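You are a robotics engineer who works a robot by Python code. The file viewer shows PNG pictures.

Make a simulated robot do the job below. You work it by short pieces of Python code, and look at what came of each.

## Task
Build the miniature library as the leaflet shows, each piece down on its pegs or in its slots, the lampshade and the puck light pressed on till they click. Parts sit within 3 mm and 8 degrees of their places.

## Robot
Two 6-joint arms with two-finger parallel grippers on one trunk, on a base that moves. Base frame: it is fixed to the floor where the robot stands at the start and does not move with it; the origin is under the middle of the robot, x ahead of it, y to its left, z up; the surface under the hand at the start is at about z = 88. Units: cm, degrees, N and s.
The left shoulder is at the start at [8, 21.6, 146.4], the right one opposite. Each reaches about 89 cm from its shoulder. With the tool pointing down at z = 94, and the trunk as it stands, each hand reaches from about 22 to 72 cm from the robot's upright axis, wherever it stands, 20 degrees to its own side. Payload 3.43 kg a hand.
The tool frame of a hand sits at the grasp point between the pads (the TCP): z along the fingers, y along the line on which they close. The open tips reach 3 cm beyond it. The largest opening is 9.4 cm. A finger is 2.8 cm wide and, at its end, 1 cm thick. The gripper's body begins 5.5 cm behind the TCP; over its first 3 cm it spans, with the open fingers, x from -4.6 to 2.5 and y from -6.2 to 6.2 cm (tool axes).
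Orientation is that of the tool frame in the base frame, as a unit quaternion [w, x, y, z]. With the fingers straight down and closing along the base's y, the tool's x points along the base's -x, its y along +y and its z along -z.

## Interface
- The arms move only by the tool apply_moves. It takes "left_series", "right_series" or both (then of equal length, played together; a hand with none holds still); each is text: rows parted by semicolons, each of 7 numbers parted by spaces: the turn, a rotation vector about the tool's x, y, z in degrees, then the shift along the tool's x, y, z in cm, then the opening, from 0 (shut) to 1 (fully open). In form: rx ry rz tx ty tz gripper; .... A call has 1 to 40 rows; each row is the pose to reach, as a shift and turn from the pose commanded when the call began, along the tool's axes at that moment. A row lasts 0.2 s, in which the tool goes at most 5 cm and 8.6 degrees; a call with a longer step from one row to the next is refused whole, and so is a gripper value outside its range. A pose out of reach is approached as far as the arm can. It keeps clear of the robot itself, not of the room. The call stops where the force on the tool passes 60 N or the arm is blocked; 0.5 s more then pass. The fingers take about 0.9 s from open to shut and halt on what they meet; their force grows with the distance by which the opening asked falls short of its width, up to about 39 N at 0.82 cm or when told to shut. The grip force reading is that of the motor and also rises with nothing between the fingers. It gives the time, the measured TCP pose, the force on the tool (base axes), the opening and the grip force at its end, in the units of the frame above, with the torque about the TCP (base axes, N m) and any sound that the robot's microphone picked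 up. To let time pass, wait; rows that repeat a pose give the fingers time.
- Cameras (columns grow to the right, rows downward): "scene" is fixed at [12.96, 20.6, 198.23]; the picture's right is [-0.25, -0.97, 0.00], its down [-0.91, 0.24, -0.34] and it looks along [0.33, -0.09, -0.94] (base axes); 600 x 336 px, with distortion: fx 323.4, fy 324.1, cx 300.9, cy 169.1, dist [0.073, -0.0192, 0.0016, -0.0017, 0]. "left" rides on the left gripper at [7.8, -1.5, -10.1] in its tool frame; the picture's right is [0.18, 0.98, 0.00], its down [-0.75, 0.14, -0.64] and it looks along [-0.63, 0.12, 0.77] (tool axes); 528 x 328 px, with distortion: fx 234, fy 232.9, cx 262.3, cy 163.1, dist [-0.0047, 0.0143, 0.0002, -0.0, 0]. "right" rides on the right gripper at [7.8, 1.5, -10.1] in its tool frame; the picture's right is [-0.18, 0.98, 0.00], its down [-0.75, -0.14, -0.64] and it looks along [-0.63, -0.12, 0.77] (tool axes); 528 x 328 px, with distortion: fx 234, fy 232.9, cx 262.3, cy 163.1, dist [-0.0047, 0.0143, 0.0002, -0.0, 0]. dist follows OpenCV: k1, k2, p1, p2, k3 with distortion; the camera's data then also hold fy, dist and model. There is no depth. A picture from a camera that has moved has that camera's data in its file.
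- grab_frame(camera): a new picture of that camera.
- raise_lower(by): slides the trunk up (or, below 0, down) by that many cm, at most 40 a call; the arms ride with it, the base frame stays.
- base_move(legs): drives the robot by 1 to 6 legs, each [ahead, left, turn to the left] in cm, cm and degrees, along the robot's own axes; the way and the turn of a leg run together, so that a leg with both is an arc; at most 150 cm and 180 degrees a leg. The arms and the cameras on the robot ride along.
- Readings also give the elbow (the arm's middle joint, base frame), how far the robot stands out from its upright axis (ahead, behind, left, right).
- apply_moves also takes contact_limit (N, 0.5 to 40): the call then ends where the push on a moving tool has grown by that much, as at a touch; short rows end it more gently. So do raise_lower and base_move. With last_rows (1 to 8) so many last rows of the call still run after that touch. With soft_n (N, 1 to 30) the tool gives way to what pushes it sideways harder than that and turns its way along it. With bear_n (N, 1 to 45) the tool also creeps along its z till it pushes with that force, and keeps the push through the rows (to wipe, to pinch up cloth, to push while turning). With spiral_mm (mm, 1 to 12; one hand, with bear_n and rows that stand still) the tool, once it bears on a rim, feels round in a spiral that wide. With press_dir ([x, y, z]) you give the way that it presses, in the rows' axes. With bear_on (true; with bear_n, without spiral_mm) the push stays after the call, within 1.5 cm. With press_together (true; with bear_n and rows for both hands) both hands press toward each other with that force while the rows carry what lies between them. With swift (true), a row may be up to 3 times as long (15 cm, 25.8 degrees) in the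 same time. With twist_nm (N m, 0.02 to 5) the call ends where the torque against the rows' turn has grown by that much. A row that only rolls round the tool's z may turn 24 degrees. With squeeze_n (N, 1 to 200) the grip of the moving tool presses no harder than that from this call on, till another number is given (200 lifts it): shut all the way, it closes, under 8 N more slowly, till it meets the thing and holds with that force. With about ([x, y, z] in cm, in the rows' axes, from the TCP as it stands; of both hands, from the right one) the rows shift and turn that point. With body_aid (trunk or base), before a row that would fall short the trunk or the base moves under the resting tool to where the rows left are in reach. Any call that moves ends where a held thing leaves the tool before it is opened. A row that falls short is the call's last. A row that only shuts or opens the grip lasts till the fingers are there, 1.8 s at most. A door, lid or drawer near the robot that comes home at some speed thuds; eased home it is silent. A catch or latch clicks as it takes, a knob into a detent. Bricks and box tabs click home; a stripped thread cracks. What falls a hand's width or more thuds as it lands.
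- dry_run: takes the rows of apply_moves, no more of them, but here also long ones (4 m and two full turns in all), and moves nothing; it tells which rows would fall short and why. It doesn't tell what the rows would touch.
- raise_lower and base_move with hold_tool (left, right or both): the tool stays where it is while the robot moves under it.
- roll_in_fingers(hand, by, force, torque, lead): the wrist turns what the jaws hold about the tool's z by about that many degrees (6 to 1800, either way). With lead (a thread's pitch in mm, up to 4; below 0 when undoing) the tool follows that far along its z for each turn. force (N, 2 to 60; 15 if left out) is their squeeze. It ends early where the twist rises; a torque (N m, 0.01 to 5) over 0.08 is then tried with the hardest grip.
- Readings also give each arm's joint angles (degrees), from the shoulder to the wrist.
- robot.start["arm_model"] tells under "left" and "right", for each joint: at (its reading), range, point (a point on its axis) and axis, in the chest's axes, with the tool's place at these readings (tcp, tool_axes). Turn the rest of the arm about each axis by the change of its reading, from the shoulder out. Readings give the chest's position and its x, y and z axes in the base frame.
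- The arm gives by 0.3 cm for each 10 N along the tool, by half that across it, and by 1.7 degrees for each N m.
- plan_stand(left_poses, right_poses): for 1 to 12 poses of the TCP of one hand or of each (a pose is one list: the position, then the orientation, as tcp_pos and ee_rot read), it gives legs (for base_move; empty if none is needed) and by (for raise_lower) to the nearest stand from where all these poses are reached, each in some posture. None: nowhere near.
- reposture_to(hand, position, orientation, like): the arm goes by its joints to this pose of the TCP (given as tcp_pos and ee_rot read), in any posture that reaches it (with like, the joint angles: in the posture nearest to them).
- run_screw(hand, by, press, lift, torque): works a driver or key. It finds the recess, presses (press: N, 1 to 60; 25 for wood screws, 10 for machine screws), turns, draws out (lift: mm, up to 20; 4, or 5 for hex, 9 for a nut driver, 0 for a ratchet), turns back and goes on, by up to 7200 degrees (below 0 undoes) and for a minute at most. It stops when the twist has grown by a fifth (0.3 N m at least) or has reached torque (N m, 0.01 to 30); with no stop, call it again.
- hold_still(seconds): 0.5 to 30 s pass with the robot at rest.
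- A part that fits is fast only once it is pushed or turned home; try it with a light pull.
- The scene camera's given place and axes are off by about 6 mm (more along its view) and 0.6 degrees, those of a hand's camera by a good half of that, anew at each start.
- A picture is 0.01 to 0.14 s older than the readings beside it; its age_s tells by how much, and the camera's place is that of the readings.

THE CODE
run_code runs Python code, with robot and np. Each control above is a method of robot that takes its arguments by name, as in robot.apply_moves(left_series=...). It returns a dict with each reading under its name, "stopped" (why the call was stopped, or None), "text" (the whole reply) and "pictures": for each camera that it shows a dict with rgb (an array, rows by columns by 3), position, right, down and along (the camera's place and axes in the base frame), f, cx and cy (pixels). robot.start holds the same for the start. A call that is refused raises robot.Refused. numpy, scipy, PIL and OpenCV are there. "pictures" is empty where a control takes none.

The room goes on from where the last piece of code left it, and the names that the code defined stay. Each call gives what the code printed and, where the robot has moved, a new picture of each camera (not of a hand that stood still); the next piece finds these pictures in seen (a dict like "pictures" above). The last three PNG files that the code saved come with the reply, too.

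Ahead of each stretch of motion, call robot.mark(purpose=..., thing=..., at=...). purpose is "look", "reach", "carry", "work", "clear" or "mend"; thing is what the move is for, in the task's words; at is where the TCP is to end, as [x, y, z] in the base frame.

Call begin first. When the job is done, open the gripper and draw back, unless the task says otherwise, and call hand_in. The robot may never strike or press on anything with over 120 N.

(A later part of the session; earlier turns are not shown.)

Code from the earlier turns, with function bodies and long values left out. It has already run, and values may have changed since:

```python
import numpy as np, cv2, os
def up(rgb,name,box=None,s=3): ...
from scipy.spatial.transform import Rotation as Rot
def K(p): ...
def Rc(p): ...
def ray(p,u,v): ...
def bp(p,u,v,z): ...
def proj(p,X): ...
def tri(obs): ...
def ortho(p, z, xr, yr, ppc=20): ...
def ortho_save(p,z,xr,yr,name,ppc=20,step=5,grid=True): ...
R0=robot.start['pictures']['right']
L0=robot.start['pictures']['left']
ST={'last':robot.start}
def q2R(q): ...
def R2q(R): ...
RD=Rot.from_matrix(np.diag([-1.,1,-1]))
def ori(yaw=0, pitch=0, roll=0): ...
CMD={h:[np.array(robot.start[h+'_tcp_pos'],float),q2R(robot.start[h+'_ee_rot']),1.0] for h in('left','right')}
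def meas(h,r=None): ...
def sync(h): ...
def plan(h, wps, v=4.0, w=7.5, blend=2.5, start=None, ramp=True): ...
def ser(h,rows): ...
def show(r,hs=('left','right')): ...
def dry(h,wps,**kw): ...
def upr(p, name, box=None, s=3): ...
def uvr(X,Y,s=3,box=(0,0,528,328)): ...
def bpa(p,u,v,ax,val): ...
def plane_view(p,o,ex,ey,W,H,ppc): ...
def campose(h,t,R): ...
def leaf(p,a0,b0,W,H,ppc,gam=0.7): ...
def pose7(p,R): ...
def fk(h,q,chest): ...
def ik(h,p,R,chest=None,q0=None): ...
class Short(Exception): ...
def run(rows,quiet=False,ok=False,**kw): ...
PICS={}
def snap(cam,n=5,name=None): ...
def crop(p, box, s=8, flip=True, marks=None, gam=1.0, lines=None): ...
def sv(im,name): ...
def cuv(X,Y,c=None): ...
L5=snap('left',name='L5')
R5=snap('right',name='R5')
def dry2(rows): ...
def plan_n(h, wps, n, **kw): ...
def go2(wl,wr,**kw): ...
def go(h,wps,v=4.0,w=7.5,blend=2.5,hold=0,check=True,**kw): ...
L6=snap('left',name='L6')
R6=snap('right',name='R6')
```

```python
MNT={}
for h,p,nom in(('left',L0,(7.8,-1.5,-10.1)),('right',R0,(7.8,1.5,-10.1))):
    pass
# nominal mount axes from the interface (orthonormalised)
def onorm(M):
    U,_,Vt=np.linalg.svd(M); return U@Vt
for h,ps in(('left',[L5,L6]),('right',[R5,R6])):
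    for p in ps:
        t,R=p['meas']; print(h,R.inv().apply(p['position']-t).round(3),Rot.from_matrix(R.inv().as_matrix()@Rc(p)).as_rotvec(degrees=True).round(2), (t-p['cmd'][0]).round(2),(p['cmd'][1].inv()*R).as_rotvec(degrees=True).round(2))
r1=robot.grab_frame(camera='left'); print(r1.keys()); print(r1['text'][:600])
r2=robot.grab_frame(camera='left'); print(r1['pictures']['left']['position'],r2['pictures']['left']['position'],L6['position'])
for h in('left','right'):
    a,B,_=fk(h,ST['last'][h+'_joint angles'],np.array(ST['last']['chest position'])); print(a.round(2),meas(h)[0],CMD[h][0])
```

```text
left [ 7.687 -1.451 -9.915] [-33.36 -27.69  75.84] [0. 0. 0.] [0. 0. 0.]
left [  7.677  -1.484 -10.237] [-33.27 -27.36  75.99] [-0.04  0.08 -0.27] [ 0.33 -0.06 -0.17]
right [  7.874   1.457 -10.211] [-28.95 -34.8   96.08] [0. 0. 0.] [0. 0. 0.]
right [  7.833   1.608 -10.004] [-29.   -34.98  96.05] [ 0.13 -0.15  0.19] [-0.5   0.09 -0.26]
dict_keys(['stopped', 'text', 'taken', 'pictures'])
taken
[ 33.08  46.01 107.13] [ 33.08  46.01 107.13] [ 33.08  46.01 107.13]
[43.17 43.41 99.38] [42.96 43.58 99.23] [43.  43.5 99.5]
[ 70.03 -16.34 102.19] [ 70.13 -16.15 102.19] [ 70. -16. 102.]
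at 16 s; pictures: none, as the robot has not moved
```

```python
src='''
from scipy.ndimage import map_coordinates, gaussian_filter
NOMT={'left':np.array([7.8,-1.5,-10.1]),'right':np.array([7.8,1.5,-10.1])}
def _nomR(s):
    al=np.array([-0.631,s*0.1177,0.7668]); ri=np.array([s*0.1834,0.983,0]); return onorm(np.array([ri,np.cross(al,ri),al]).T)
NOMR={'left':_nomR(1),'right':_nomR(-1)}
def rv(v): return cv2.Rodrigues(np.radians(np.asarray(v,float)))[0]
def rz(a): c,s=np.cos(np.radians(a)),np.sin(np.radians(a)); return np.array([[c,-s,0],[s,c,0],[0,0,1.]])
P={'m_left':np.zeros(6),'m_right':np.zeros(6)}; PRI={}
def setp(k,v,s): P[k]=np.array(v,float); PRI[k]=(np.array(v,float),np.array(s,float)*np.ones(len(v)))
for h in('left','right'): setp('m_'+h,np.zeros(6),[.35,.35,.35,.4,.4,.4])
def reg(name,p,usecmd=True,sig=(0.07,0.17)):
    h=p['cam']; Rt=Rc(p)@NOMR[h].T; tt=np.array(p['position'])-Rt@NOMT[h]
    ts=[tt];Rs=[Rot.from_matrix(onorm(Rt))]
    if 'meas' in p: ts.append(p['meas'][0]);Rs.append(p['meas'][1])
    if usecmd and 'cmd' in p: ts.append(p['cmd'][0]);Rs.append(p['cmd'][1])
    p['t0']=np.mean(ts,0);p['R0']=Rot.concatenate(Rs).mean().as_matrix(); p['name']=name; PICS[name]=p
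    setp('p_'+name,np.zeros(6),[sig[0]]*3+[sig[1]]*3)
    p['g']=[gaussian_filter(p['rgb'][...,c].astype(float),0.6) for c in range(3)]
def tool(n):
    p=PICS[n];d=P['p_'+n]; return p['t0']+d[:3],rv(d[3:])@p['R0']
def camT(n):
    h=PICS[n]['cam'];t,R=tool(n);m=P['m_'+h]; return t+R@(NOMT[h]+m[:3]),R@rv(m[3:])@NOMR[h]
def pj(n,X,ct=None):
    o,R=ct or camT(n); p=PICS[n]; Y=(np.atleast_2d(X)-o)@R; z=np.maximum(Y[:,2],1e-2); x=Y[:,0]/z;y=Y[:,1]/z
    k1,k2,p1,p2,_=p['dist']; r2=x*x+y*y; r2c=np.minimum(r2,3); f=1+k1*r2c+k2*r2c*r2c
    return np.stack([p['f']*(x*f+2*p1*x*y+p2*(r2c+2*x*x))+p['cx'],p['fy']*(y*f+p1*(r2c+2*y*y)+2*p2*x*y)+p['cy']],1)
def cal(n):
    o,R=camT(n); q=dict(PICS[n]); q['position']=o; q['right'],q['down'],q['along']=R.T; return q
OBJ={}
class Geo:
    def __init__(s): s.L={};s.B=[];s.C={};s.Pt={}
    def box(s,nm,x0,x1,y0,y1,z0,z1,edges=True):
        s.B.append((np.array([x0,y0,z0]),np.array([x1,y1,z1])))
        if not edges: return
        X=(x0,x1);Y=(y0,y1);Z=(z0,z1)
        for i in(0,1):
            for j in(0,1):
                s.L[nm+'x%d%d'%(i,j)]=((x0,Y[i],Z[j]),(x1,Y[i],Z[j]))
                s.L[nm+'y%d%d'%(i,j)]=((X[i],y0,Z[j]),(X[i],y1,Z[j]))
                s.L[nm+'z%d%d'%(i,j)]=((X[i],Y[j],z0),(X[i],Y[j],z1))
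    def rect(s,nm,x0,x1,y0,y1,z):
        s.L[nm+'x0']=((x0,y0,z),(x1,y0,z));s.L[nm+'x1']=((x0,y1,z),(x1,y1,z));s.L[nm+'y0']=((x0,y0,z),(x0,y1,z));s.L[nm+'y1']=((x1,y0,z),(x1,y1,z))
    def ell(s,nm,c,a,b=None): s.C[nm]=(np.array(c,float),a,b or a)
def objT(inst,n):
    # inst=(geo name, pose key, frame) ; pose = x y z yaw [tiltx tilty]
    g,k,fr=inst
    if k is None: t,R=np.zeros(3),np.eye(3)
    else:
        v=P[k]; t=v[:3]; R=rz(v[3])
        if len(v)>4: R=rv([v[4],v[5],0])@R
    if fr=='w': return t,R
    if fr=='tool': a,B=tool(n); return a+B@t,B@R
    if fr[0]=='held': a,B=tool(n); B=B@fr[1]; return a+B@t,B@R
    a,B=objT(fr,n); return a+B@t,B@R
def geo(inst,n): return OBJ[inst[0]](n)
def blocked(n,X,insts):
    o,_=camT(n); out=np.zeros(len(X),bool)
    for it in insts:
        t,R=objT(it,n); oo=(o-t)@R; D=(X-o)@R; Ln=np.linalg.norm(D,axis=1)
        for lo,hi in geo(it,n).B:
            with np.errstate(divide='ignore',invalid='ignore'):
                a=(lo+.01-oo)/D;b=(hi-.01-oo)/D
            t0=np.minimum(a,b).max(1);t1=np.maximum(a,b).min(1)
            out|=(t0<t1)&(t0>0)&(t0*Ln<Ln-0.03)
    return out
def g_hand(n):
    g=Geo();w=PICS[n]['w']/2
    for s in(-1,1):
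        for (t,z0,z1) in((1.15,0.5,3.15),(2.0,-2.5,1.3),(2.7,-5.6,-1.5)):
            a,b=sorted((s*(w-0.12),s*(w+t))); g.box('f',-1.6,1.6,a,b,z0,z1,False)
    g.box('b',-3,2.75,-7,7,-14,-5.1,False); return g
OBJ['hand']=g_hand; HAND=('hand',None,'tool')
def curve(inst,n,k,N,g=None):
    g=g or geo(inst,n); t,R=objT(inst,n)
    if k in g.L:
        A,B=map(np.array,g.L[k]); s=np.linspace(0,1,N)[:,None]; X=A+s*(B-A)
    else:
        c,a,b=g.C[k]; th=np.linspace(0,2*np.pi,N); X=c+np.stack([a*np.cos(th),b*np.sin(th),0*th],1)
    return X@R.T+t
OBS=[]
def detect(n,inst,keys=None,occ=(),rad=3.0,thr=5,skip=(),sig=0.25,hand=True):
    global OBS
    p=PICS[n]; g=geo(inst,n); allk=list(g.L)+list(g.C)
    ks=[k for k in allk if (keys is None or any(k.startswith(q) for q in keys)) and not any(k.startswith(q) for q in skip)]
    OBS[:]=[o for o in OBS if not(o['n']==n and o['i'][:2]==inst[:2] and o['k'] in ks)]
    o_,R_=camT(n)
    for k in ks:
        X=curve(inst,n,k,30,g)
        if (((X-o_)@R_)[:,2]<2).all(): continue
        uv=pj(n,X); Lp=np.linalg.norm(np.diff(uv,axis=0),axis=1).sum()
        if Lp<6: continue
        N=int(np.clip(Lp/1.5,6,160)); X=curve(inst,n,k,N,g); uv=pj(n,X); T=np.gradient(uv,axis=0); T/=np.linalg.norm(T,axis=1)[:,None]+1e-9; Nn=T[:,::-1]*[1,-1]
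        ok=~blocked(n,X,[inst]+list(occ)+([HAND] if hand else []))&(uv[:,0]>3)&(uv[:,0]<524)&(uv[:,1]>3)&(uv[:,1]<324)&(((X-o_)@R_)[:,2]>2)
        ok&=np.roll(ok,1)&np.roll(ok,-1)
        if k in g.L: ok[0]=ok[-1]=False
        if ok.sum()<4: continue
        idx=np.where(ok)[0]; ds=np.arange(-rad-.5,rad+.51,0.25); S=uv[idx,None]+ds[None,:,None]*Nn[idx,None]
        I=np.stack([map_coordinates(c,[S[...,1],S[...,0]],order=2,mode='nearest',prefilter=False) for c in p['g']],-1)
        G=np.linalg.norm(I[:,4:]-I[:,:-4],axis=-1); d2=ds[2:-2]
        pk=(G[:,1:-1]>=G[:,:-2])&(G[:,1:-1]>G[:,2:]); sc=np.where(pk,G[:,1:-1]*np.exp(-.5*(d2[1:-1]/(0.7*rad))**2),0)
        j=sc.argmax(1)+1; r=np.arange(len(j)); a,b,c=G[r,j-1],G[r,j],G[r,j+1]
        off=d2[j]+.25*np.clip(.5*(a-c)/np.minimum(a-2*b+c,-1e-9),-1,1); good=(sc.max(1)>0)&(b>thr)
        if good.sum()<4: continue
        if k in g.L:
            s=idx/N; best=None; gi=np.where(good)[0]; rs=np.random.RandomState(0)
            for _ in range(40):
                i1,i2=rs.choice(gi,2,replace=False); m=(off[i2]-off[i1])/(s[i2]-s[i1]); inl=good&(abs(off-off[i1]-m*(s-s[i1]))<0.45)
                if best is None or inl.sum()>best.sum(): best=inl
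            if best.sum()<max(4,0.45*len(idx)): continue
            good=best
        pts=uv[idx]+off[:,None]*Nn[idx]
        OBS.append(dict(n=n,i=inst,k=k,uv=pts[good],s=idx[good]/(N-1),nn=Nn[idx][good],sig=sig*np.sqrt(max(1,good.sum()/4))))
def addpt(n,inst,k,uv,sig=0.4):
    OBS[:]=[o for o in OBS if not(o['n']==n and o['i'][:2]==inst[:2] and o['k']==k)]
    OBS.append(dict(n=n,i=inst,k=k,uv=np.array(uv,float),sig=sig,pt=True))
def ores(o,cache):
    n=o['n'];it=o['i']
    if n not in cache: cache[n]=camT(n)
    key=(n,it[0],it[1])
    if key not in cache: cache[key]=(geo(it,n),objT(it,n))
    g,(t,R)=cache[key]; k=o['k']
    if o.get('pt'): return pj(n,R@np.array(g.Pt[k],float)+t,cache[n])[0]-o['uv']
    s=o['s'][:,None]
    if k in g.L: A,B=map(np.array,g.L[k]); X=A+s*(B-A)
    else: c,a,b=g.C[k]; th=2*np.pi*o['s']; X=c+np.stack([a*np.cos(th),b*np.sin(th),0*th],1)
    return ((pj(n,X@R.T+t,cache[n])-o['uv'])*o['nn']).sum(1)
def solve(keys,obs=None,verb=True,iters=6):
    obs=OBS if obs is None else obs; sz=[len(P[k]) for k in keys]; of=np.r_[0,np.cumsum(sz)]
    def put(x):
        for k,a,b in zip(keys,of[:-1],of[1:]): P[k]=x[a:b].copy()
    def raw(x):
        put(x);c={}; return np.concatenate([ores(o,c) for o in obs])
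    sg=np.concatenate([np.full(2 if o.get('pt') else len(o['uv']),o['sig']) for o in obs])
    m=np.concatenate([PRI[k][0] for k in keys]);ps=np.concatenate([PRI[k][1] for k in keys]); x=np.concatenate([P[k] for k in keys])
    for it in range(iters):
        r=raw(x)
        if it%2==0: J=np.stack([(raw(x+1e-3*e)-r)/1e-3 for e in np.eye(len(x))],1)
        w=1/sg**2/(1+(r/(0.6 if it>1 else 3))**2); H=J.T@(J*w[:,None])+np.diag(1/ps**2); x=x-np.linalg.solve(H,J.T@(w*r)+(x-m)/ps**2)
    r=raw(x); sd=np.sqrt(np.diag(np.linalg.inv(H)))
    if verb:
        print('rms %.2f med %.2f n %d'%(np.sqrt((r**2).mean()),np.median(abs(r)),len(r)))
        for k,a,b in zip(keys,of[:-1],of[1:]):
            if verb is True or k in verb: print(' ',k,np.round(P[k],2).tolist(),'+-',np.round(sd[a:b],2).tolist())
def sel(n=None,g=None): return [o for o in OBS if (n is None or o['n'] in n) and (g is None or o['i'][0] in g or o['i'][1] in g)]
def over(n,insts,box=(0,0,528,230),s=3,occ=(),pts=True,hand=True,gam=0.85,model=True):
    ls=[];ms=[]
    for it in insts:
        g=geo(it,n); t,R=objT(it,n)
        for k in list(g.L)+list(g.C):
            X=curve(it,n,k,40,g); uv=pj(n,X); o_,R_=camT(n); ok=~blocked(n,X,list(insts)+list(occ)+([HAND] if hand else []))&(((X-o_)@R_)[:,2]>2)&(abs(uv)<2000).all(1)
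            ls+=[[uv[i],uv[i+1]] for i in range(0,39,1) if ok[i] and ok[i+1] and i%3!=2]
        for k,v in g.Pt.items(): ms.append(pj(n,R@np.array(v,float)+t)[0])
    im=crop(PICS[n],box,s,True,[m for m in ms if abs(m).max()<2000] if model else None,gam,ls if model else None)
    if pts:
        for o in OBS:
            if o['n']==n and any(o['i'][:2]==it[:2] for it in insts):
                for u,v in np.atleast_2d(o['uv']):
                    cv2.circle(im,(int(round(im.shape[1]-1-((u-box[0]+.5)*s-.5))),int(round(im.shape[0]-1-((v-box[1]+.5)*s-.5)))),1,(255,0,255),-1)
    return im
'''
open('fitlib.py','w').write(src); exec(src)
for nm,p,h in(('R0',R0,'right'),('L0',L0,'left')):
    p['cam']=h;p['meas']=meas(h,robot.start);p['w']=9.4
R0['cmd']=(np.array([50.52,-3.38,100.04]),RD);L0['cmd']=(np.array([27.56,27.53,100.04]),RD)
for nm,p in(('R0',R0),('L0',L0),('L5',L5),('L6',L6),('R5',R5),('R6',R6)): reg(nm,p,usecmd=nm[1]!='5')
L6['w']=R6['w']=0.8*9.4; L5['w']=R5['w']=9.4
setp('fg',[1.4,3.0,1.4],[.1,.1,.3])
def g_fing(n):
    g=Geo();w=PICS[n]['w']/2;a,zt,a2=P['fg']
    for s,nm in((-1,'m'),(1,'p')):
        g.L[nm+'tip']=((-a,s*w,zt),(a,s*w,zt)); g.L[nm+'far']=((-a2,s*w,zt),(-a2,s*w,-5)); g.L[nm+'near']=((a,s*w,zt),(a,s*w,-5)); g.L[nm+'end']=((a,s*w,zt),(a,s*(w+1),zt))
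    return g
OBJ['fing']=g_fing; FING=('fing',None,'tool')
sv(over('L0',[FING],(110,70,430,230),5,hand=False,gam=0.7),'a.png'); sv(over('R0',[FING],(110,70,430,230),5,hand=False,gam=0.6),'b.png')
```

```text
at 16 s; pictures: a.png, b.png
```

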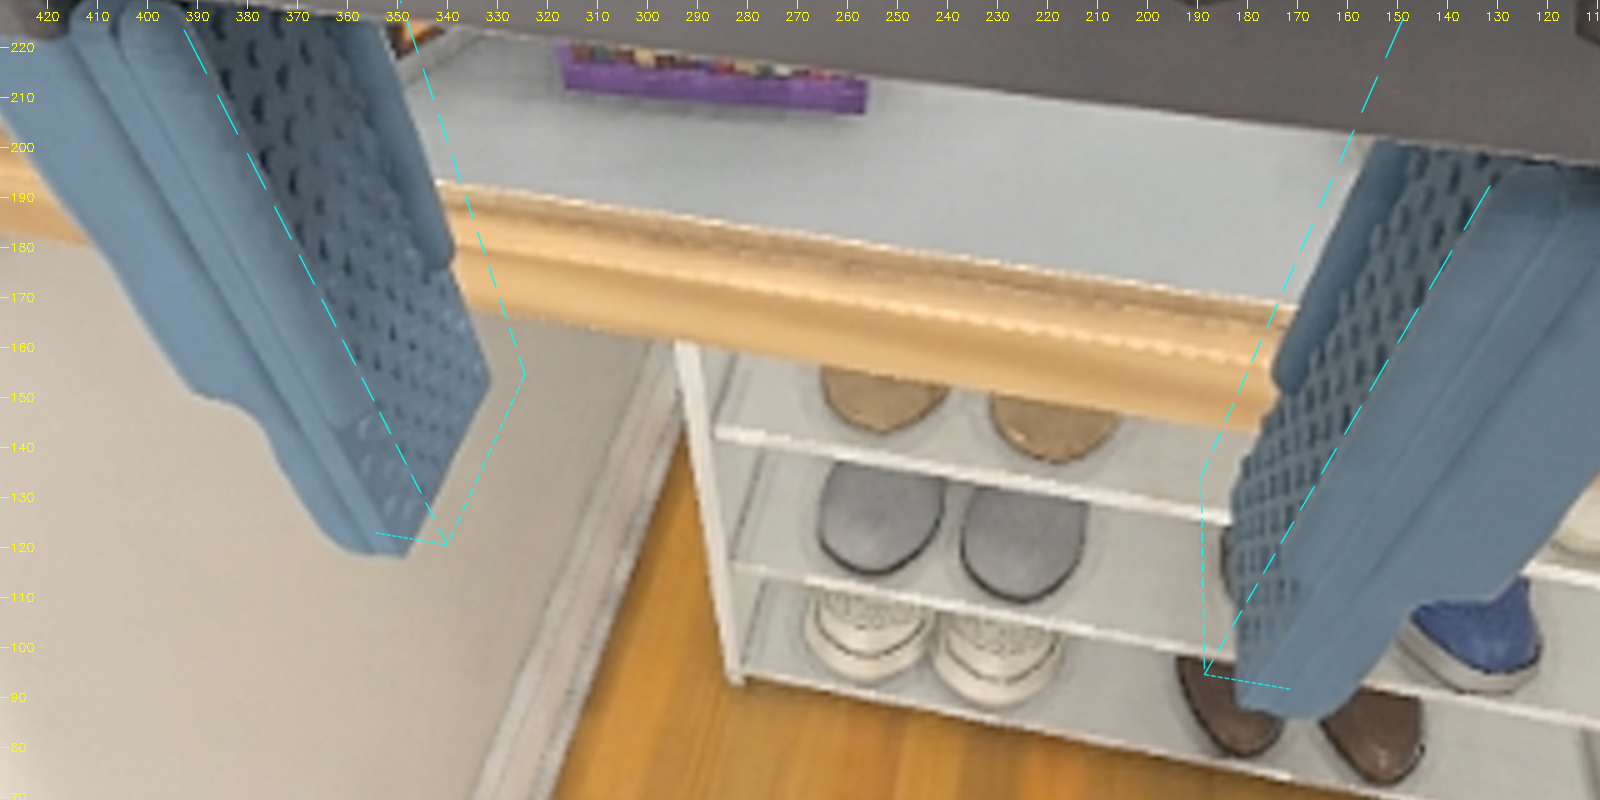

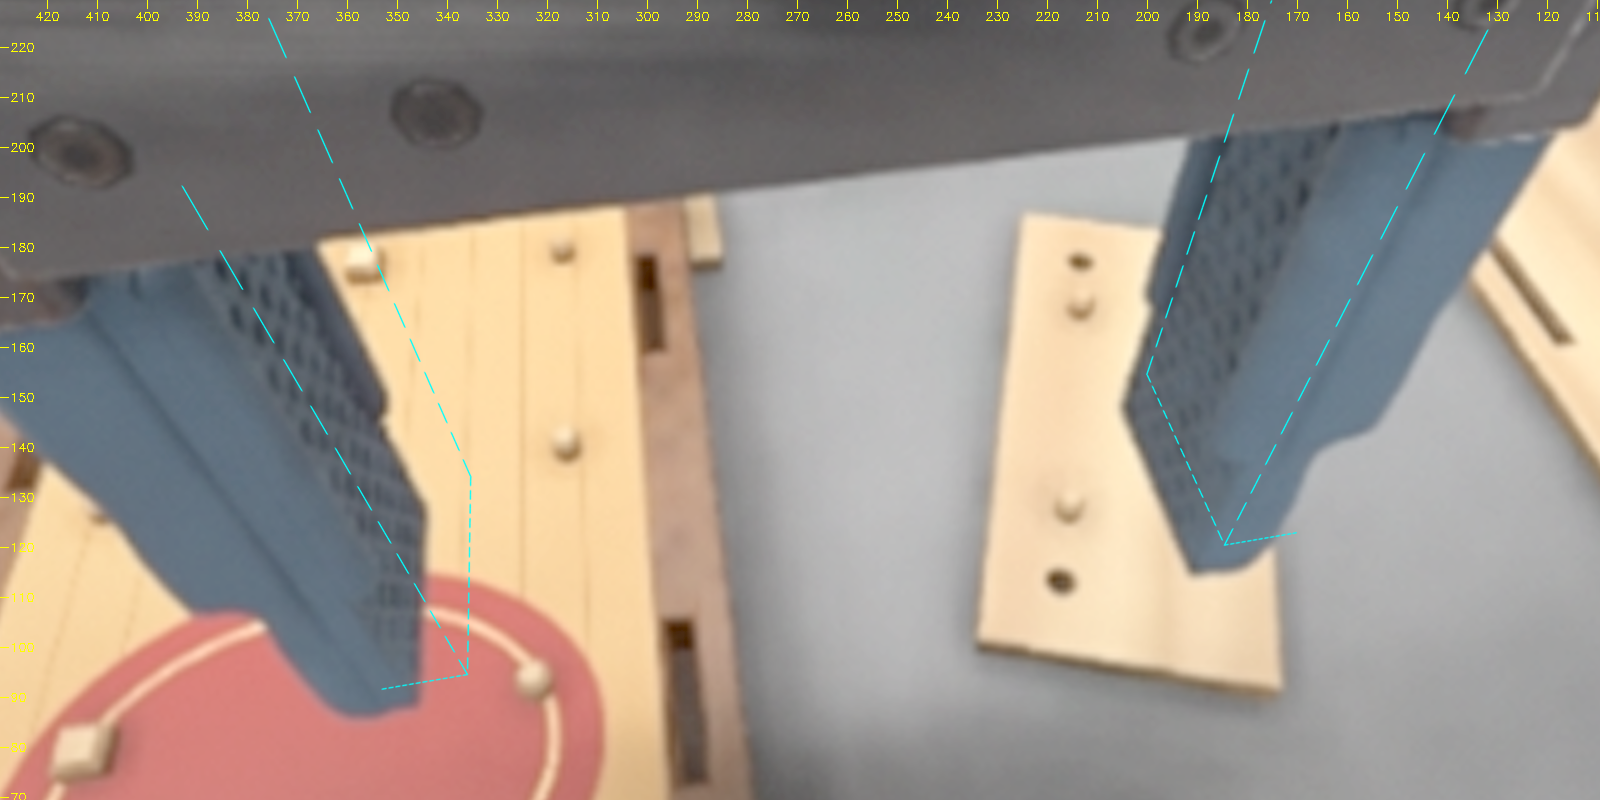

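```python
# mount shift is expressed in camera axes so that the prior can be wider along the view
def camT(n):
    h=PICS[n]['cam'];t,R=tool(n);m=P['m_'+h]; return t+R@(NOMT[h]+NOMR[h]@m[:3]),R@rv(m[3:])@NOMR[h]
for h in('left','right'): setp('m_'+h,np.zeros(6),[.35,.35,1.0,.35,.35,.35])
setp('fg',[1.4,3.0,0.0],[.1,.04,.04]); setp('scr',[2.5,-6.0,2.0,3.7,2.5,-5.5],[.06,1,1,1,.06,.1])
def g_fing(n):
    g=Geo();a,zt,dw=P['fg'];w=PICS[n]['w']/2+dw; x,z,y1,y2,xe,ze=P['scr']
    for s,nm in((-1,'m'),(1,'p')):
        g.L[nm+'tip']=((-a*.9,s*w,zt),(a*.9,s*w,zt)); g.Pt[nm+'n']=(a,s*w,zt); g.Pt[nm+'f']=(-a,s*w,zt)
        g.Pt[nm+'s1']=(x,s*y1,z);g.Pt[nm+'s2']=(x,s*y2,z)
    g.L['plate']=((xe,-2,ze),(xe,2,ze))
    return g
OBJ['fing']=g_fing
c=((110,70,430,230),5,True)
for n,d in(('L0',dict(pn=(406,557),pf=(491,380),mn=(1238,709),mf=(1231,500))),('R0',dict(pn=(420,706),pf=(427,512),mn=(1192,575),mf=(1122,406)))):
    for k,v in d.items(): addpt(n,FING,k,cuv(*v,c),0.6)
sv(np.vstack([crop(PICS['L0'],(80,215,470,280),4,gam=0.6),crop(PICS['R0'],(80,182,470,247),4,gam=0.6)]),'a.png')
solve(['m_left','m_right','fg'])
```

```text
rms 0.16 med 0.13 n 16
  m_left [-0.05, 0.02, 1.33, 0.19, -0.02, -0.29] +- [0.09, 0.09, 0.13, 0.31, 0.33, 0.22]
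  m_right [-0.42, 0.36, 0.26, 0.17, -0.05, -0.03] +- [0.1, 0.1, 0.14, 0.31, 0.33, 0.23]
  fg [1.32, 3.0, 0.01] +- [0.02, 0.04, 0.04]
at 16 s; pictures: a.png
```

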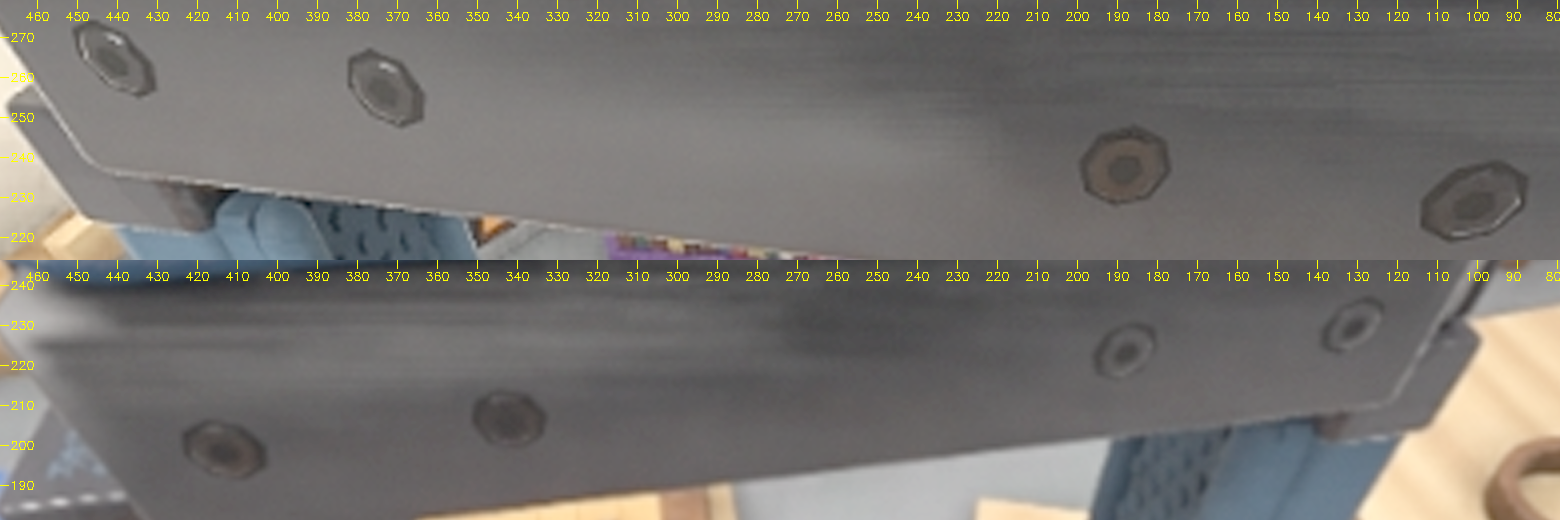

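```python
c1=((80,215,470,280),4,True);c2=((80,182,470,247),4,True)
for k,v in dict(ps2=(115,60),ps1=(386,88),ms1=(1125,167),ms2=(1475,202)).items(): addpt('L0',FING,k,cuv(*v,c1),0.6)
for k,v in dict(ps2=(224,450),ps1=(509,418),ms1=(1126,351),ms2=(1353,326)).items(): addpt('R0',FING,k,cuv(v[0],v[1]-260,c2),0.6)
setp('scr',[2.5,-6.0,2.0,3.7,2.5,-5.5],[.3,1,1,1,.3,.3])
solve(['m_left','m_right','fg','scr'],verb=False)
for n in('L0','L5','L6','R0','R5','R6'): detect(n,FING,hand=False,rad=6 if n[1]=='0' else 6,keys=['plate'] if n[1]=='0' else ['zz']); detect(n,FING,hand=False,rad=2,keys=['mtip','ptip'])
solve(['m_left','m_right','fg','scr'])
ca=((240,100,460,230),7,True); c6=((0,0,528,230),3,True)
for nm,a,b in[('purple tl back',(922,379),(917,293)),('purple tr front',(1489,551),(1227,322)),('purple bl front',(922,697),(938,460)),('purple br front',(1470,719),(1177,411)),('rack corner',(148,353),(423,367)),('slot1',(913,346),(829,283)),('slot2',(1197,370),(966,272)),('mantel a',(337,499),(692,417)),('mantel b',(473,583),(803,442)),('plant',(168,625),(575,521))]:
    X,e=tri([(cal('L5'),*cuv(*a,ca)),(cal('L6'),*cuv(*b,c6))]); print(nm,X.round(2),e)
sv(crop(PICS['R0'],(250,0,500,200),6,gam=0.9),'a.png')
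```

```text
rms 0.29 med 0.14 n 426
  m_left [0.01, -0.04, 1.1, 0.26, -0.45, 0.04] +- [0.03, 0.06, 0.07, 0.1, 0.24, 0.14]
  m_right [-0.5, 0.49, 0.02, 0.05, 0.26, -0.2] +- [0.03, 0.07, 0.08, 0.08, 0.23, 0.13]
  fg [1.35, 3.0, 0.07] +- [0.02, 0.04, 0.02]
  scr [2.47, -6.46, 2.12, 3.86, 2.37, -5.55] +- [0.07, 0.07, 0.03, 0.05, 0.1, 0.1]
purple tl back [47.74 38.49 92.79] [array([-0. ,  0.1]), array([-0. , -0.1])]
purple tr front [45.29 30.01 92.79] [array([ 0., -0.]), array([0., 0.])]
purple bl front [44.76 38.3  88.97] [array([-0. ,  0.2]), array([-0. , -0.2])]
purple br front [45.28 30.   88.87] [array([ 0. , -0.2]), array([0.1, 0.2])]
rack corner [49.29 52.53 90.39] [array([ 0., -0.]), array([-0. ,  0.1])]
slot1 [51.13 40.05 90.32] [array([-0. ,  0.3]), array([-0. , -0.4])]
slot2 [50.99 35.06 90.38] [array([-0.,  0.]), array([-0., -0.])]
mantel a [44.15 45.25 93.18] [array([-0. ,  0.1]), array([-0. , -0.1])]
mantel b [43.08 42.91 93.11] [array([-0.1,  0.6]), array([-0.1, -0.9])]
plant [43.25 47.99 91.25] [array([-0. ,  0.1]), array([ 0. , -0.1])]
at 16 s; pictures: a.png
```

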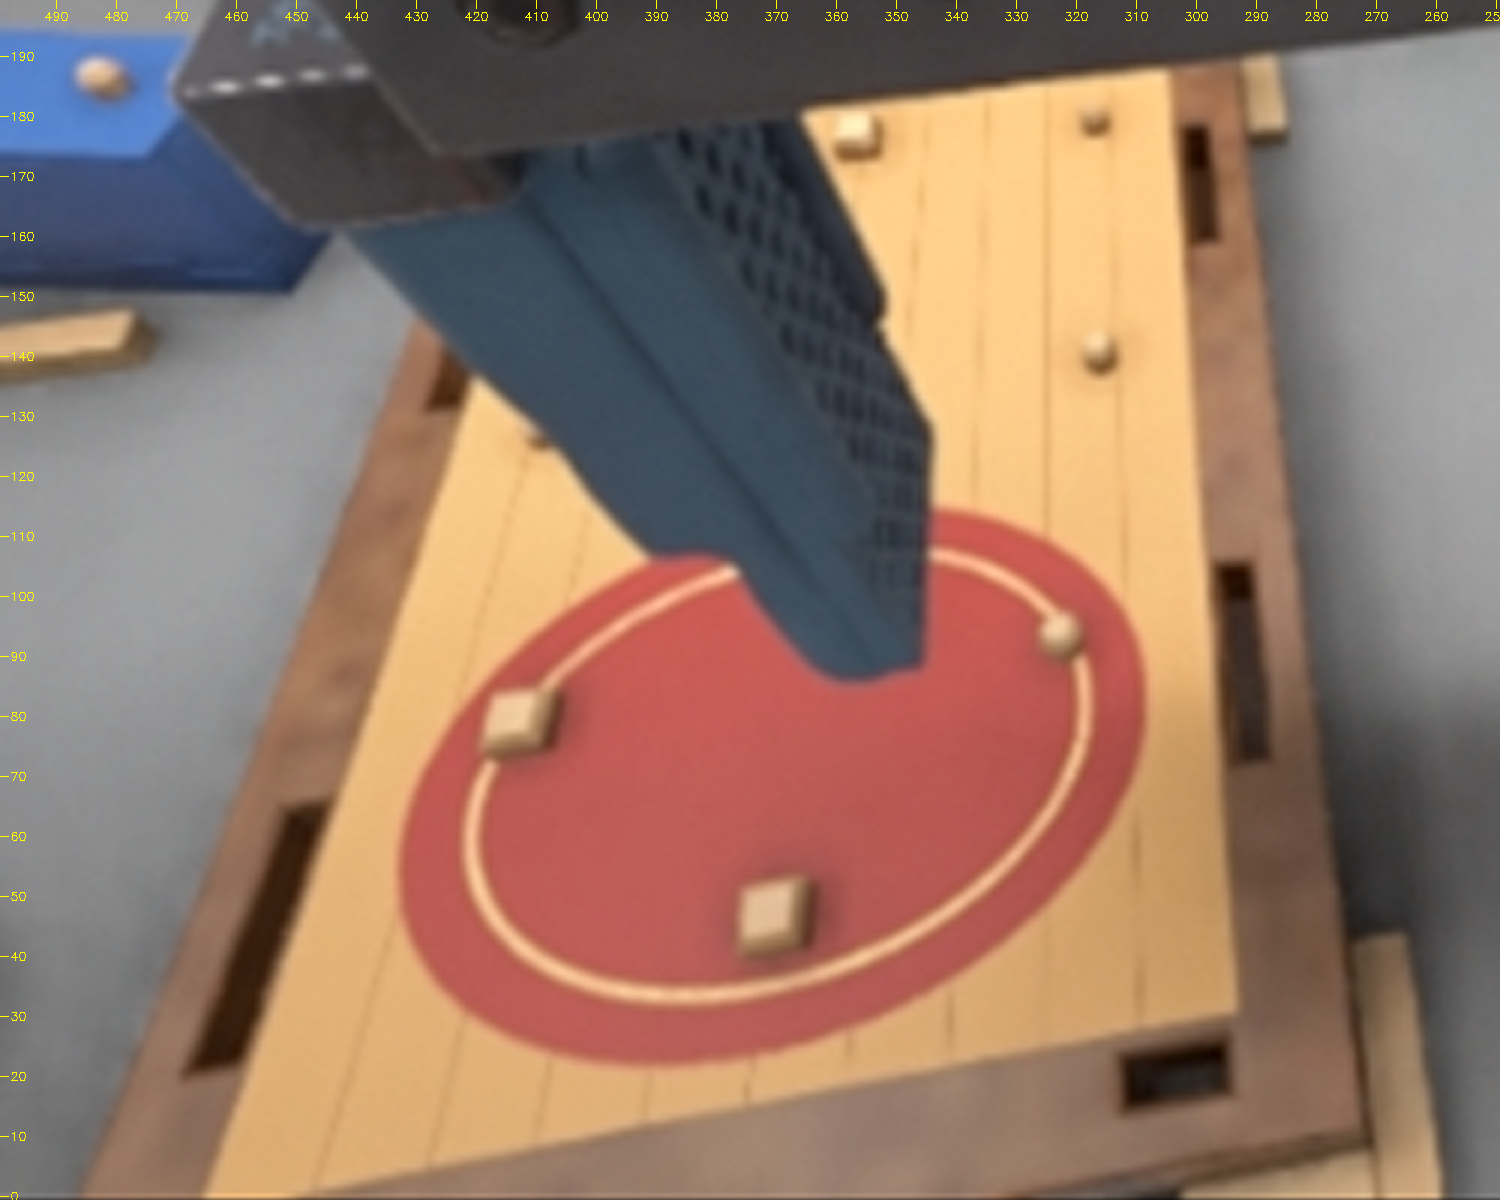

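```python
c=((250,0,500,200),6,True); q=cal('R0')
for nm,v,z in[('corner fr',(1368,1128),90.3),('floor fr',(1238,1012),90.3),('floor l',(204,1195),90.3),('floor l2',(470,378),90.3),('floor r2',(1169,72),90.3),('outer l',(82,1195),90.3),('outer r',(1238,62),90.3),('fs a',(1120,1054),90.3),('fs b',(1232,1094),90.3),('rs a',(1216,563),90.3),('rs b',(1270,761),90.3),('rs2 a',(1183,127),90.3),('rs2 b',(1219,243),90.3),('ls a',(287,806),90.3),('ls b',(243,1068),90.3),('cat',(770,915),90.8),('chair',(512,720),90.8),('table',(1057,632),90.8),('rf',(1098,347),90.8),('rb',(1094,113),90.8),('fire',(855,128),90.8),('rug f',(690,1066),90.3),('rug r',(1146,690),90.3),('rug l',(398,860),90.3),('rug b',(932,508),90.3)]:
    print(nm,bp(q,*cuv(*v,c),z).round(2))
for nm,a,b in[('g peg1',(794,162),None),('g peg2',(821,286),None),('g c1',(752,150),None),('g c2',(824,142),None),('g c3',(875,322),None),('g c4',(782,335),None)]:
    print(nm,bp(cal('R6'),*cuv(*a,c6),92.8+(0.5 if 'peg' in nm else 0)).round(2))
print(bp(cal('R6'),*cuv(786,389,c6),88.8),bp(cal('R6'),*cuv(868,378,c6),88.8))
for a in[(749,282),(838,301),(803,442),(692,417)]: print(bp(cal('L6'),*cuv(*a,c6),93.15).round(2))
for a in[(703,516),(781,538)]: print(bp(cal('L6'),*cuv(*a,c6),88.85).round(2))
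sv(crop(PICS['L6'],(235,35,315,145),11,gam=0.9),'a.png')
sv(crop(PICS['R5'],(350,0,528,180),6,gam=0.8),'b.png')
```

```text
corner fr [45.42 -2.3  90.3 ]
floor fr [46.94 -0.87 90.3 ]
floor l [47.33 11.12 90.3 ]
floor l2 [58.82 11.01 90.3 ]
floor r2 [64.17 -1.14 90.3 ]
outer l [47.62 12.47 90.3 ]
outer r [64.21 -2.55 90.3 ]
fs a [46.74  0.61 90.3 ]
fs b [46.07 -0.72 90.3 ]
rs a [53.15 -1.14 90.3 ]
rs b [49.99 -1.62 90.3 ]
rs2 a [62.56 -1.31 90.3 ]
rs2 b [59.5  -1.75 90.3 ]
ls a [51.84 11.7  90.3 ]
ls b [48.61 11.16 90.3 ]
cat [49.03  4.88 90.8 ]
chair [52.29  8.69 90.8 ]
table [52.22  1.2  90.8 ]
rf [57.2   0.44 90.8 ]
rb [62.76  0.33 90.8 ]
fire [63.17  4.85 90.8 ]
rug f [47.59  5.83 90.3 ]
rug r [5.133e+01 4.000e-02 9.030e+01]
rug l [50.81 10.02 90.3 ]
rug b [54.9   3.22 90.3 ]
g peg1 [69.4  -6.01 93.3 ]
g peg2 [ 70.82 -11.33  93.3 ]
g c1 [67.67 -5.08 92.8 ]
g c2 [70.41 -4.38 92.8 ]
g c3 [ 72.62 -12.19  92.8 ]
g c4 [ 69.73 -12.95  92.8 ]
[ 69.80196084 -12.93348772  88.8       ] [ 72.70580297 -12.21937392  88.8       ]
[48.52 43.28 93.15]
[47.39 40.98 93.15]
[43.11 42.91 93.15]
[44.18 45.25 93.15]
[44.31 45.07 88.85]
[43.36 43.16 88.85]
at 16 s; pictures: a.png, b.png
```

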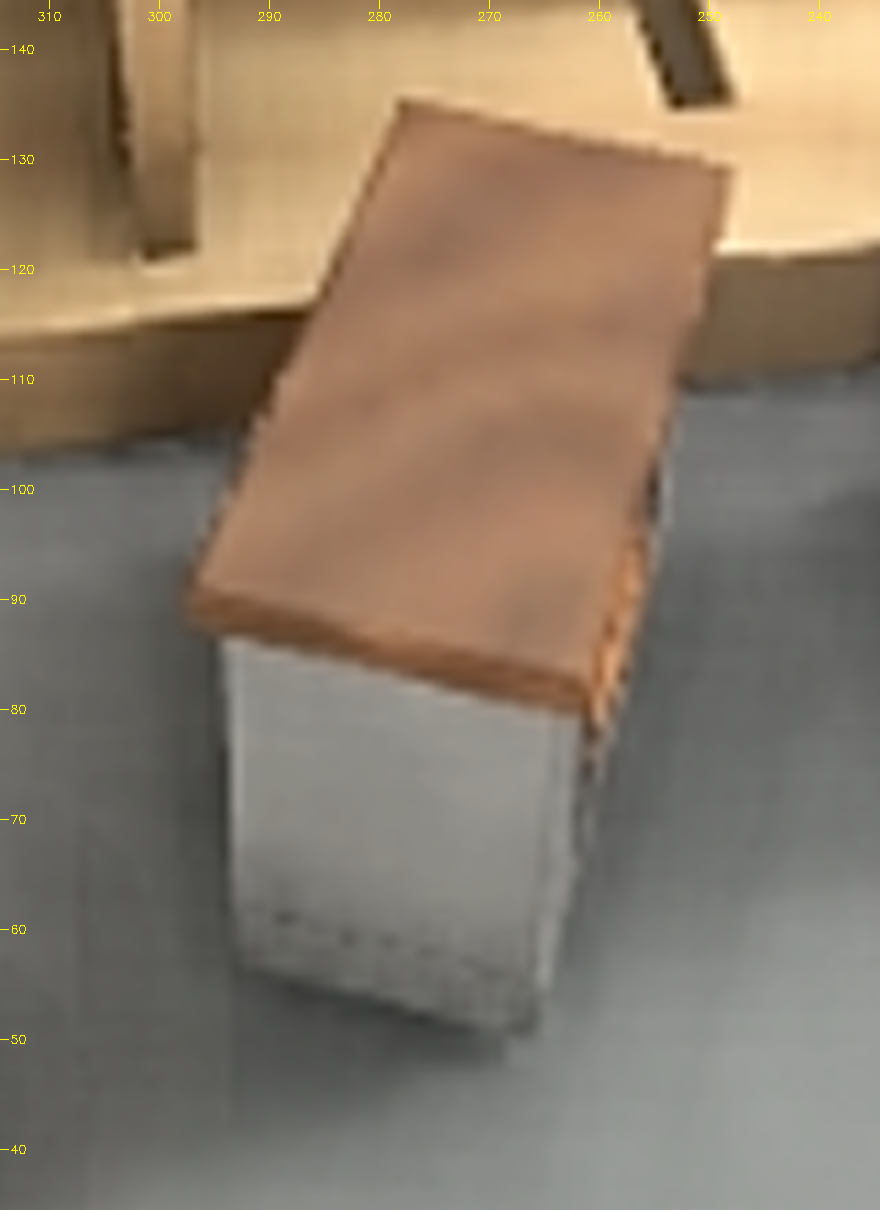

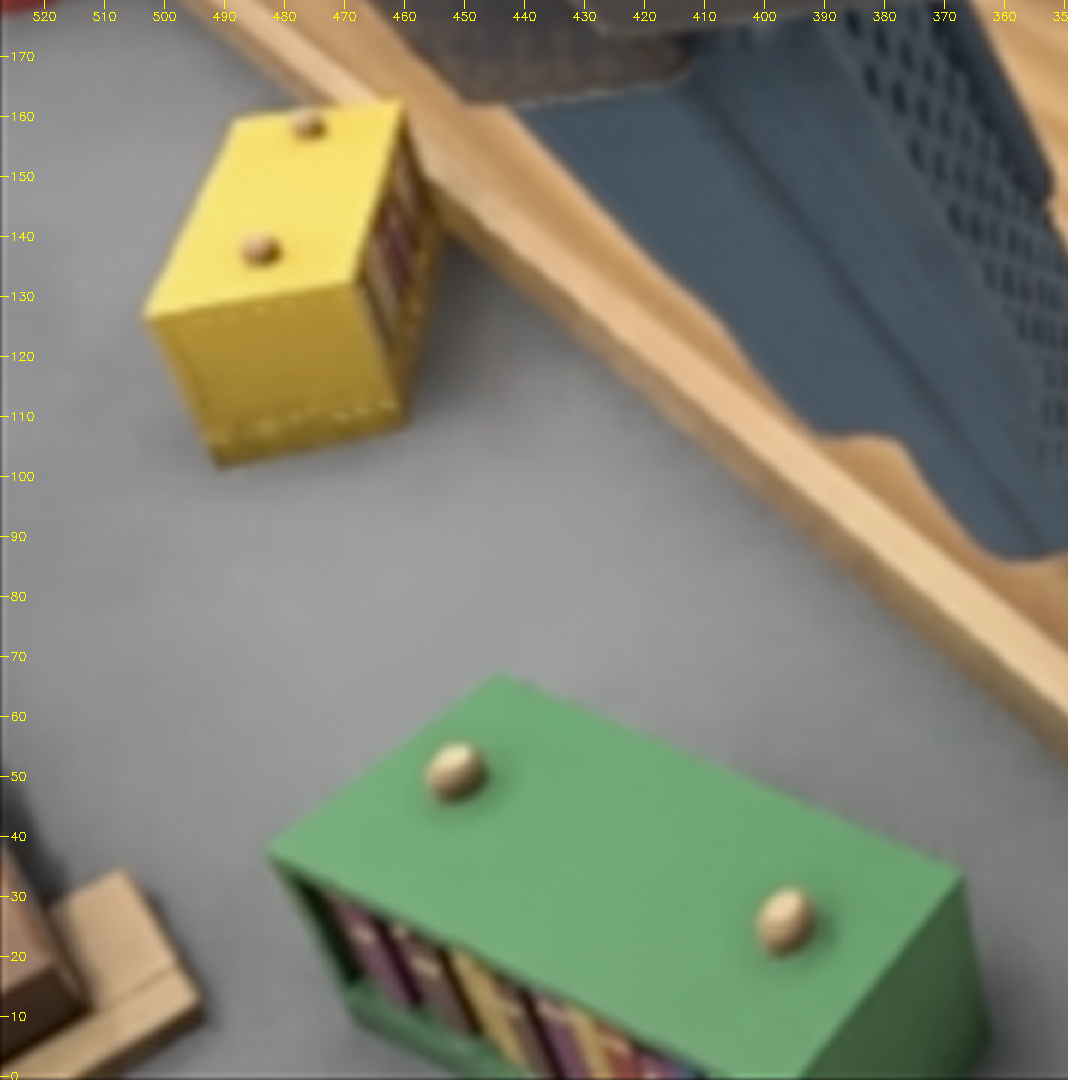

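```python
setp('zf',[88.8],[.5])
setp('base',[56,5.0,90.3,-0.8],[1,1,.5,2])
setp('bd',[9,9,6,10.4,10.4,7.4, 6.05,6.55, -7.3,-4.1,2.2,5.4, -6,-2.8,3.5,6.6, -9.8,-9.2,4.4,5.8, 9.05,9.55,3.1, -4.75,3.7,5.0],[.01]+[.3]*25)
setp('bp',[1.2,6.8,4.5,7.2,-3.7,3.75,-7,0.5,0.33,-3.7,-3.75],[.3]*7+[.1,.1,.3,.3])
def g_base(n):
    g=Geo(); f0,f1,fy,o0,o1,oy,s0,s1,la,lb,lc,ld,ra,rb,rc,rd,a0,a1,ay0,ay1,b0,b1,by,rx,ra_,rb_=P['bd']
    g.box('o',-o0,o1,-oy,oy,-1.5,0,False); g.rect('o',-o0,o1,-oy,oy,0); g.rect('f',-f0,f1,-fy,fy,0)
    for nm,x0,x1,s in(('sl1',la,lb,1),('sl2',lc,ld,1),('sr1',ra,rb,-1),('sr2',rc,rd,-1)):
        g.rect(nm,x0,x1,s*s0,s*s1,0); del g.L[nm+'x0']
    g.rect('al',a0,a1,ay0,ay1,0);g.rect('ar',a0,a1,-ay0,-ay1,0); g.rect('sb',b0,b1,-by,by,0); del g.L['sby0']
    g.ell('rug',(rx,0,0),ra_,rb_)
    x1,x2,y,xf,xc,yc,xk,h,a,xt,yt=P['bp']
    for nm,X in dict(lf=(x1,y),lb=(x2,y),rf=(x1,-y),rb=(x2,-y),table=(xt,yt)).items(): g.Pt[nm]=(*X,0.3)
    for nm,X in dict(fire=(xf,0),chair=(xc,yc),cat=(xk,0)).items(): g.Pt[nm]=(*X,h)
    return g
OBJ['base']=g_base; BASE=('base','base','w')
setp('cd',[4.1,1.5,4.0,2.8],[.2,.1,.2,.2]); setp('pd',[4.15,1.5,4.0],[.2,.1,.2])
def g_case(n):
    g=Geo();a,b,h,px=P['cd']; g.box('b',-a,a,-b,b,0,h); g.Pt['p-']=(-px,0,h+.3);g.Pt['p+']=(px,0,h+.3); return g
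def g_purple(n):
    g=Geo();a,b,h=P['pd']; g.box('b',-a,a,-b,b,0,h); return g
setp('fd',[1.1,2.2,3.95,1.28,2.4,4.35,0],[.1,.1,.2,.1,.1,.2,.1])
def g_fire(n):
    g=Geo();a,b,h,ma,mb,mh,mx=P['fd']; g.box('b',-a,a,-b,b,0,h); g.box('m',mx-ma,mx+ma,-mb,mb,h,mh)
    for k in('bx01','bx11','by01','by11'): del g.L[k]
    return g
OBJ.update(case=g_case,purple=g_purple,fire=g_fire)
_objT=objT
def objT(inst,n):
    t,R=_objT(inst,n)
    if inst[2]=='w' and inst[1] in ONFLOOR: t=np.array([t[0],t[1],P['zf'][0]])
    return t,R
ONFLOOR=set()
def onfloor(g,k,x,y,yaw,s=(1,1,.01,5)): setp(k,[x,y,88.8,yaw],s); ONFLOOR.add(k); return (g,k,'w')
GREEN=onfloor('case','green',70.11,-8.65,-75); PURPLE=onfloor('purple','purple',46.5,34.25,-86.5); FIRE=onfloor('fire','fire',45.8,43.1,65)
q=cal('R5');c=((350,0,528,180),6,True); a=bp(q,*cuv(260,248,c),93.1);b=bp(q,*cuv(309,123,c),93.1); print(a,b)
YELLOW=onfloor('case','yellow',*((a+b)/2)[:2],np.degrees(np.arctan2(*(b-a)[1::-1])))
setp('rack',[59.2,42.5,90.35,0],[1,1,.5,2]); setp('rd',[10,10,8.1,0.25,5.0],[.3,.3,.3,.1,.1])
def g_rack(n):
    g=Geo();a,b,s,w,d=P['rd']; g.box('o',-a,a,-b,b,P['zf'][0]-P['rack'][2],0)
    for i,y in enumerate((-1.5*d,-.5*d)): g.rect('s%d'%i,-s,s,y-w,y+w,0)
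    for y,l in((-1.5*d,6.1),(-.5*d,6.1),(.5*d,9.3),(1.5*d,9.3)): g.box('w',-l,l,y-.3,y+.3,0,16,False)
    return g
OBJ['rack']=g_rack; RACK=('rack','rack','w')
sv(np.vstack([over('L5',[BASE,PURPLE,FIRE,RACK],(0,60,528,230)),over('L6',[BASE,PURPLE,FIRE,RACK,GREEN],(0,30,528,230))]),'a.png')
sv(np.vstack([over('R0',[BASE],(0,0,528,200)),over('R6',[BASE,GREEN],(0,80,528,200)),over('R5',[BASE,GREEN,YELLOW],(0,0,528,180))]),'b.png')
```

```text
[72.08882595  9.93227368 93.1       ] [74.47900508 14.95597769 93.1       ]
at 16 s; pictures: a.png, b.png
```

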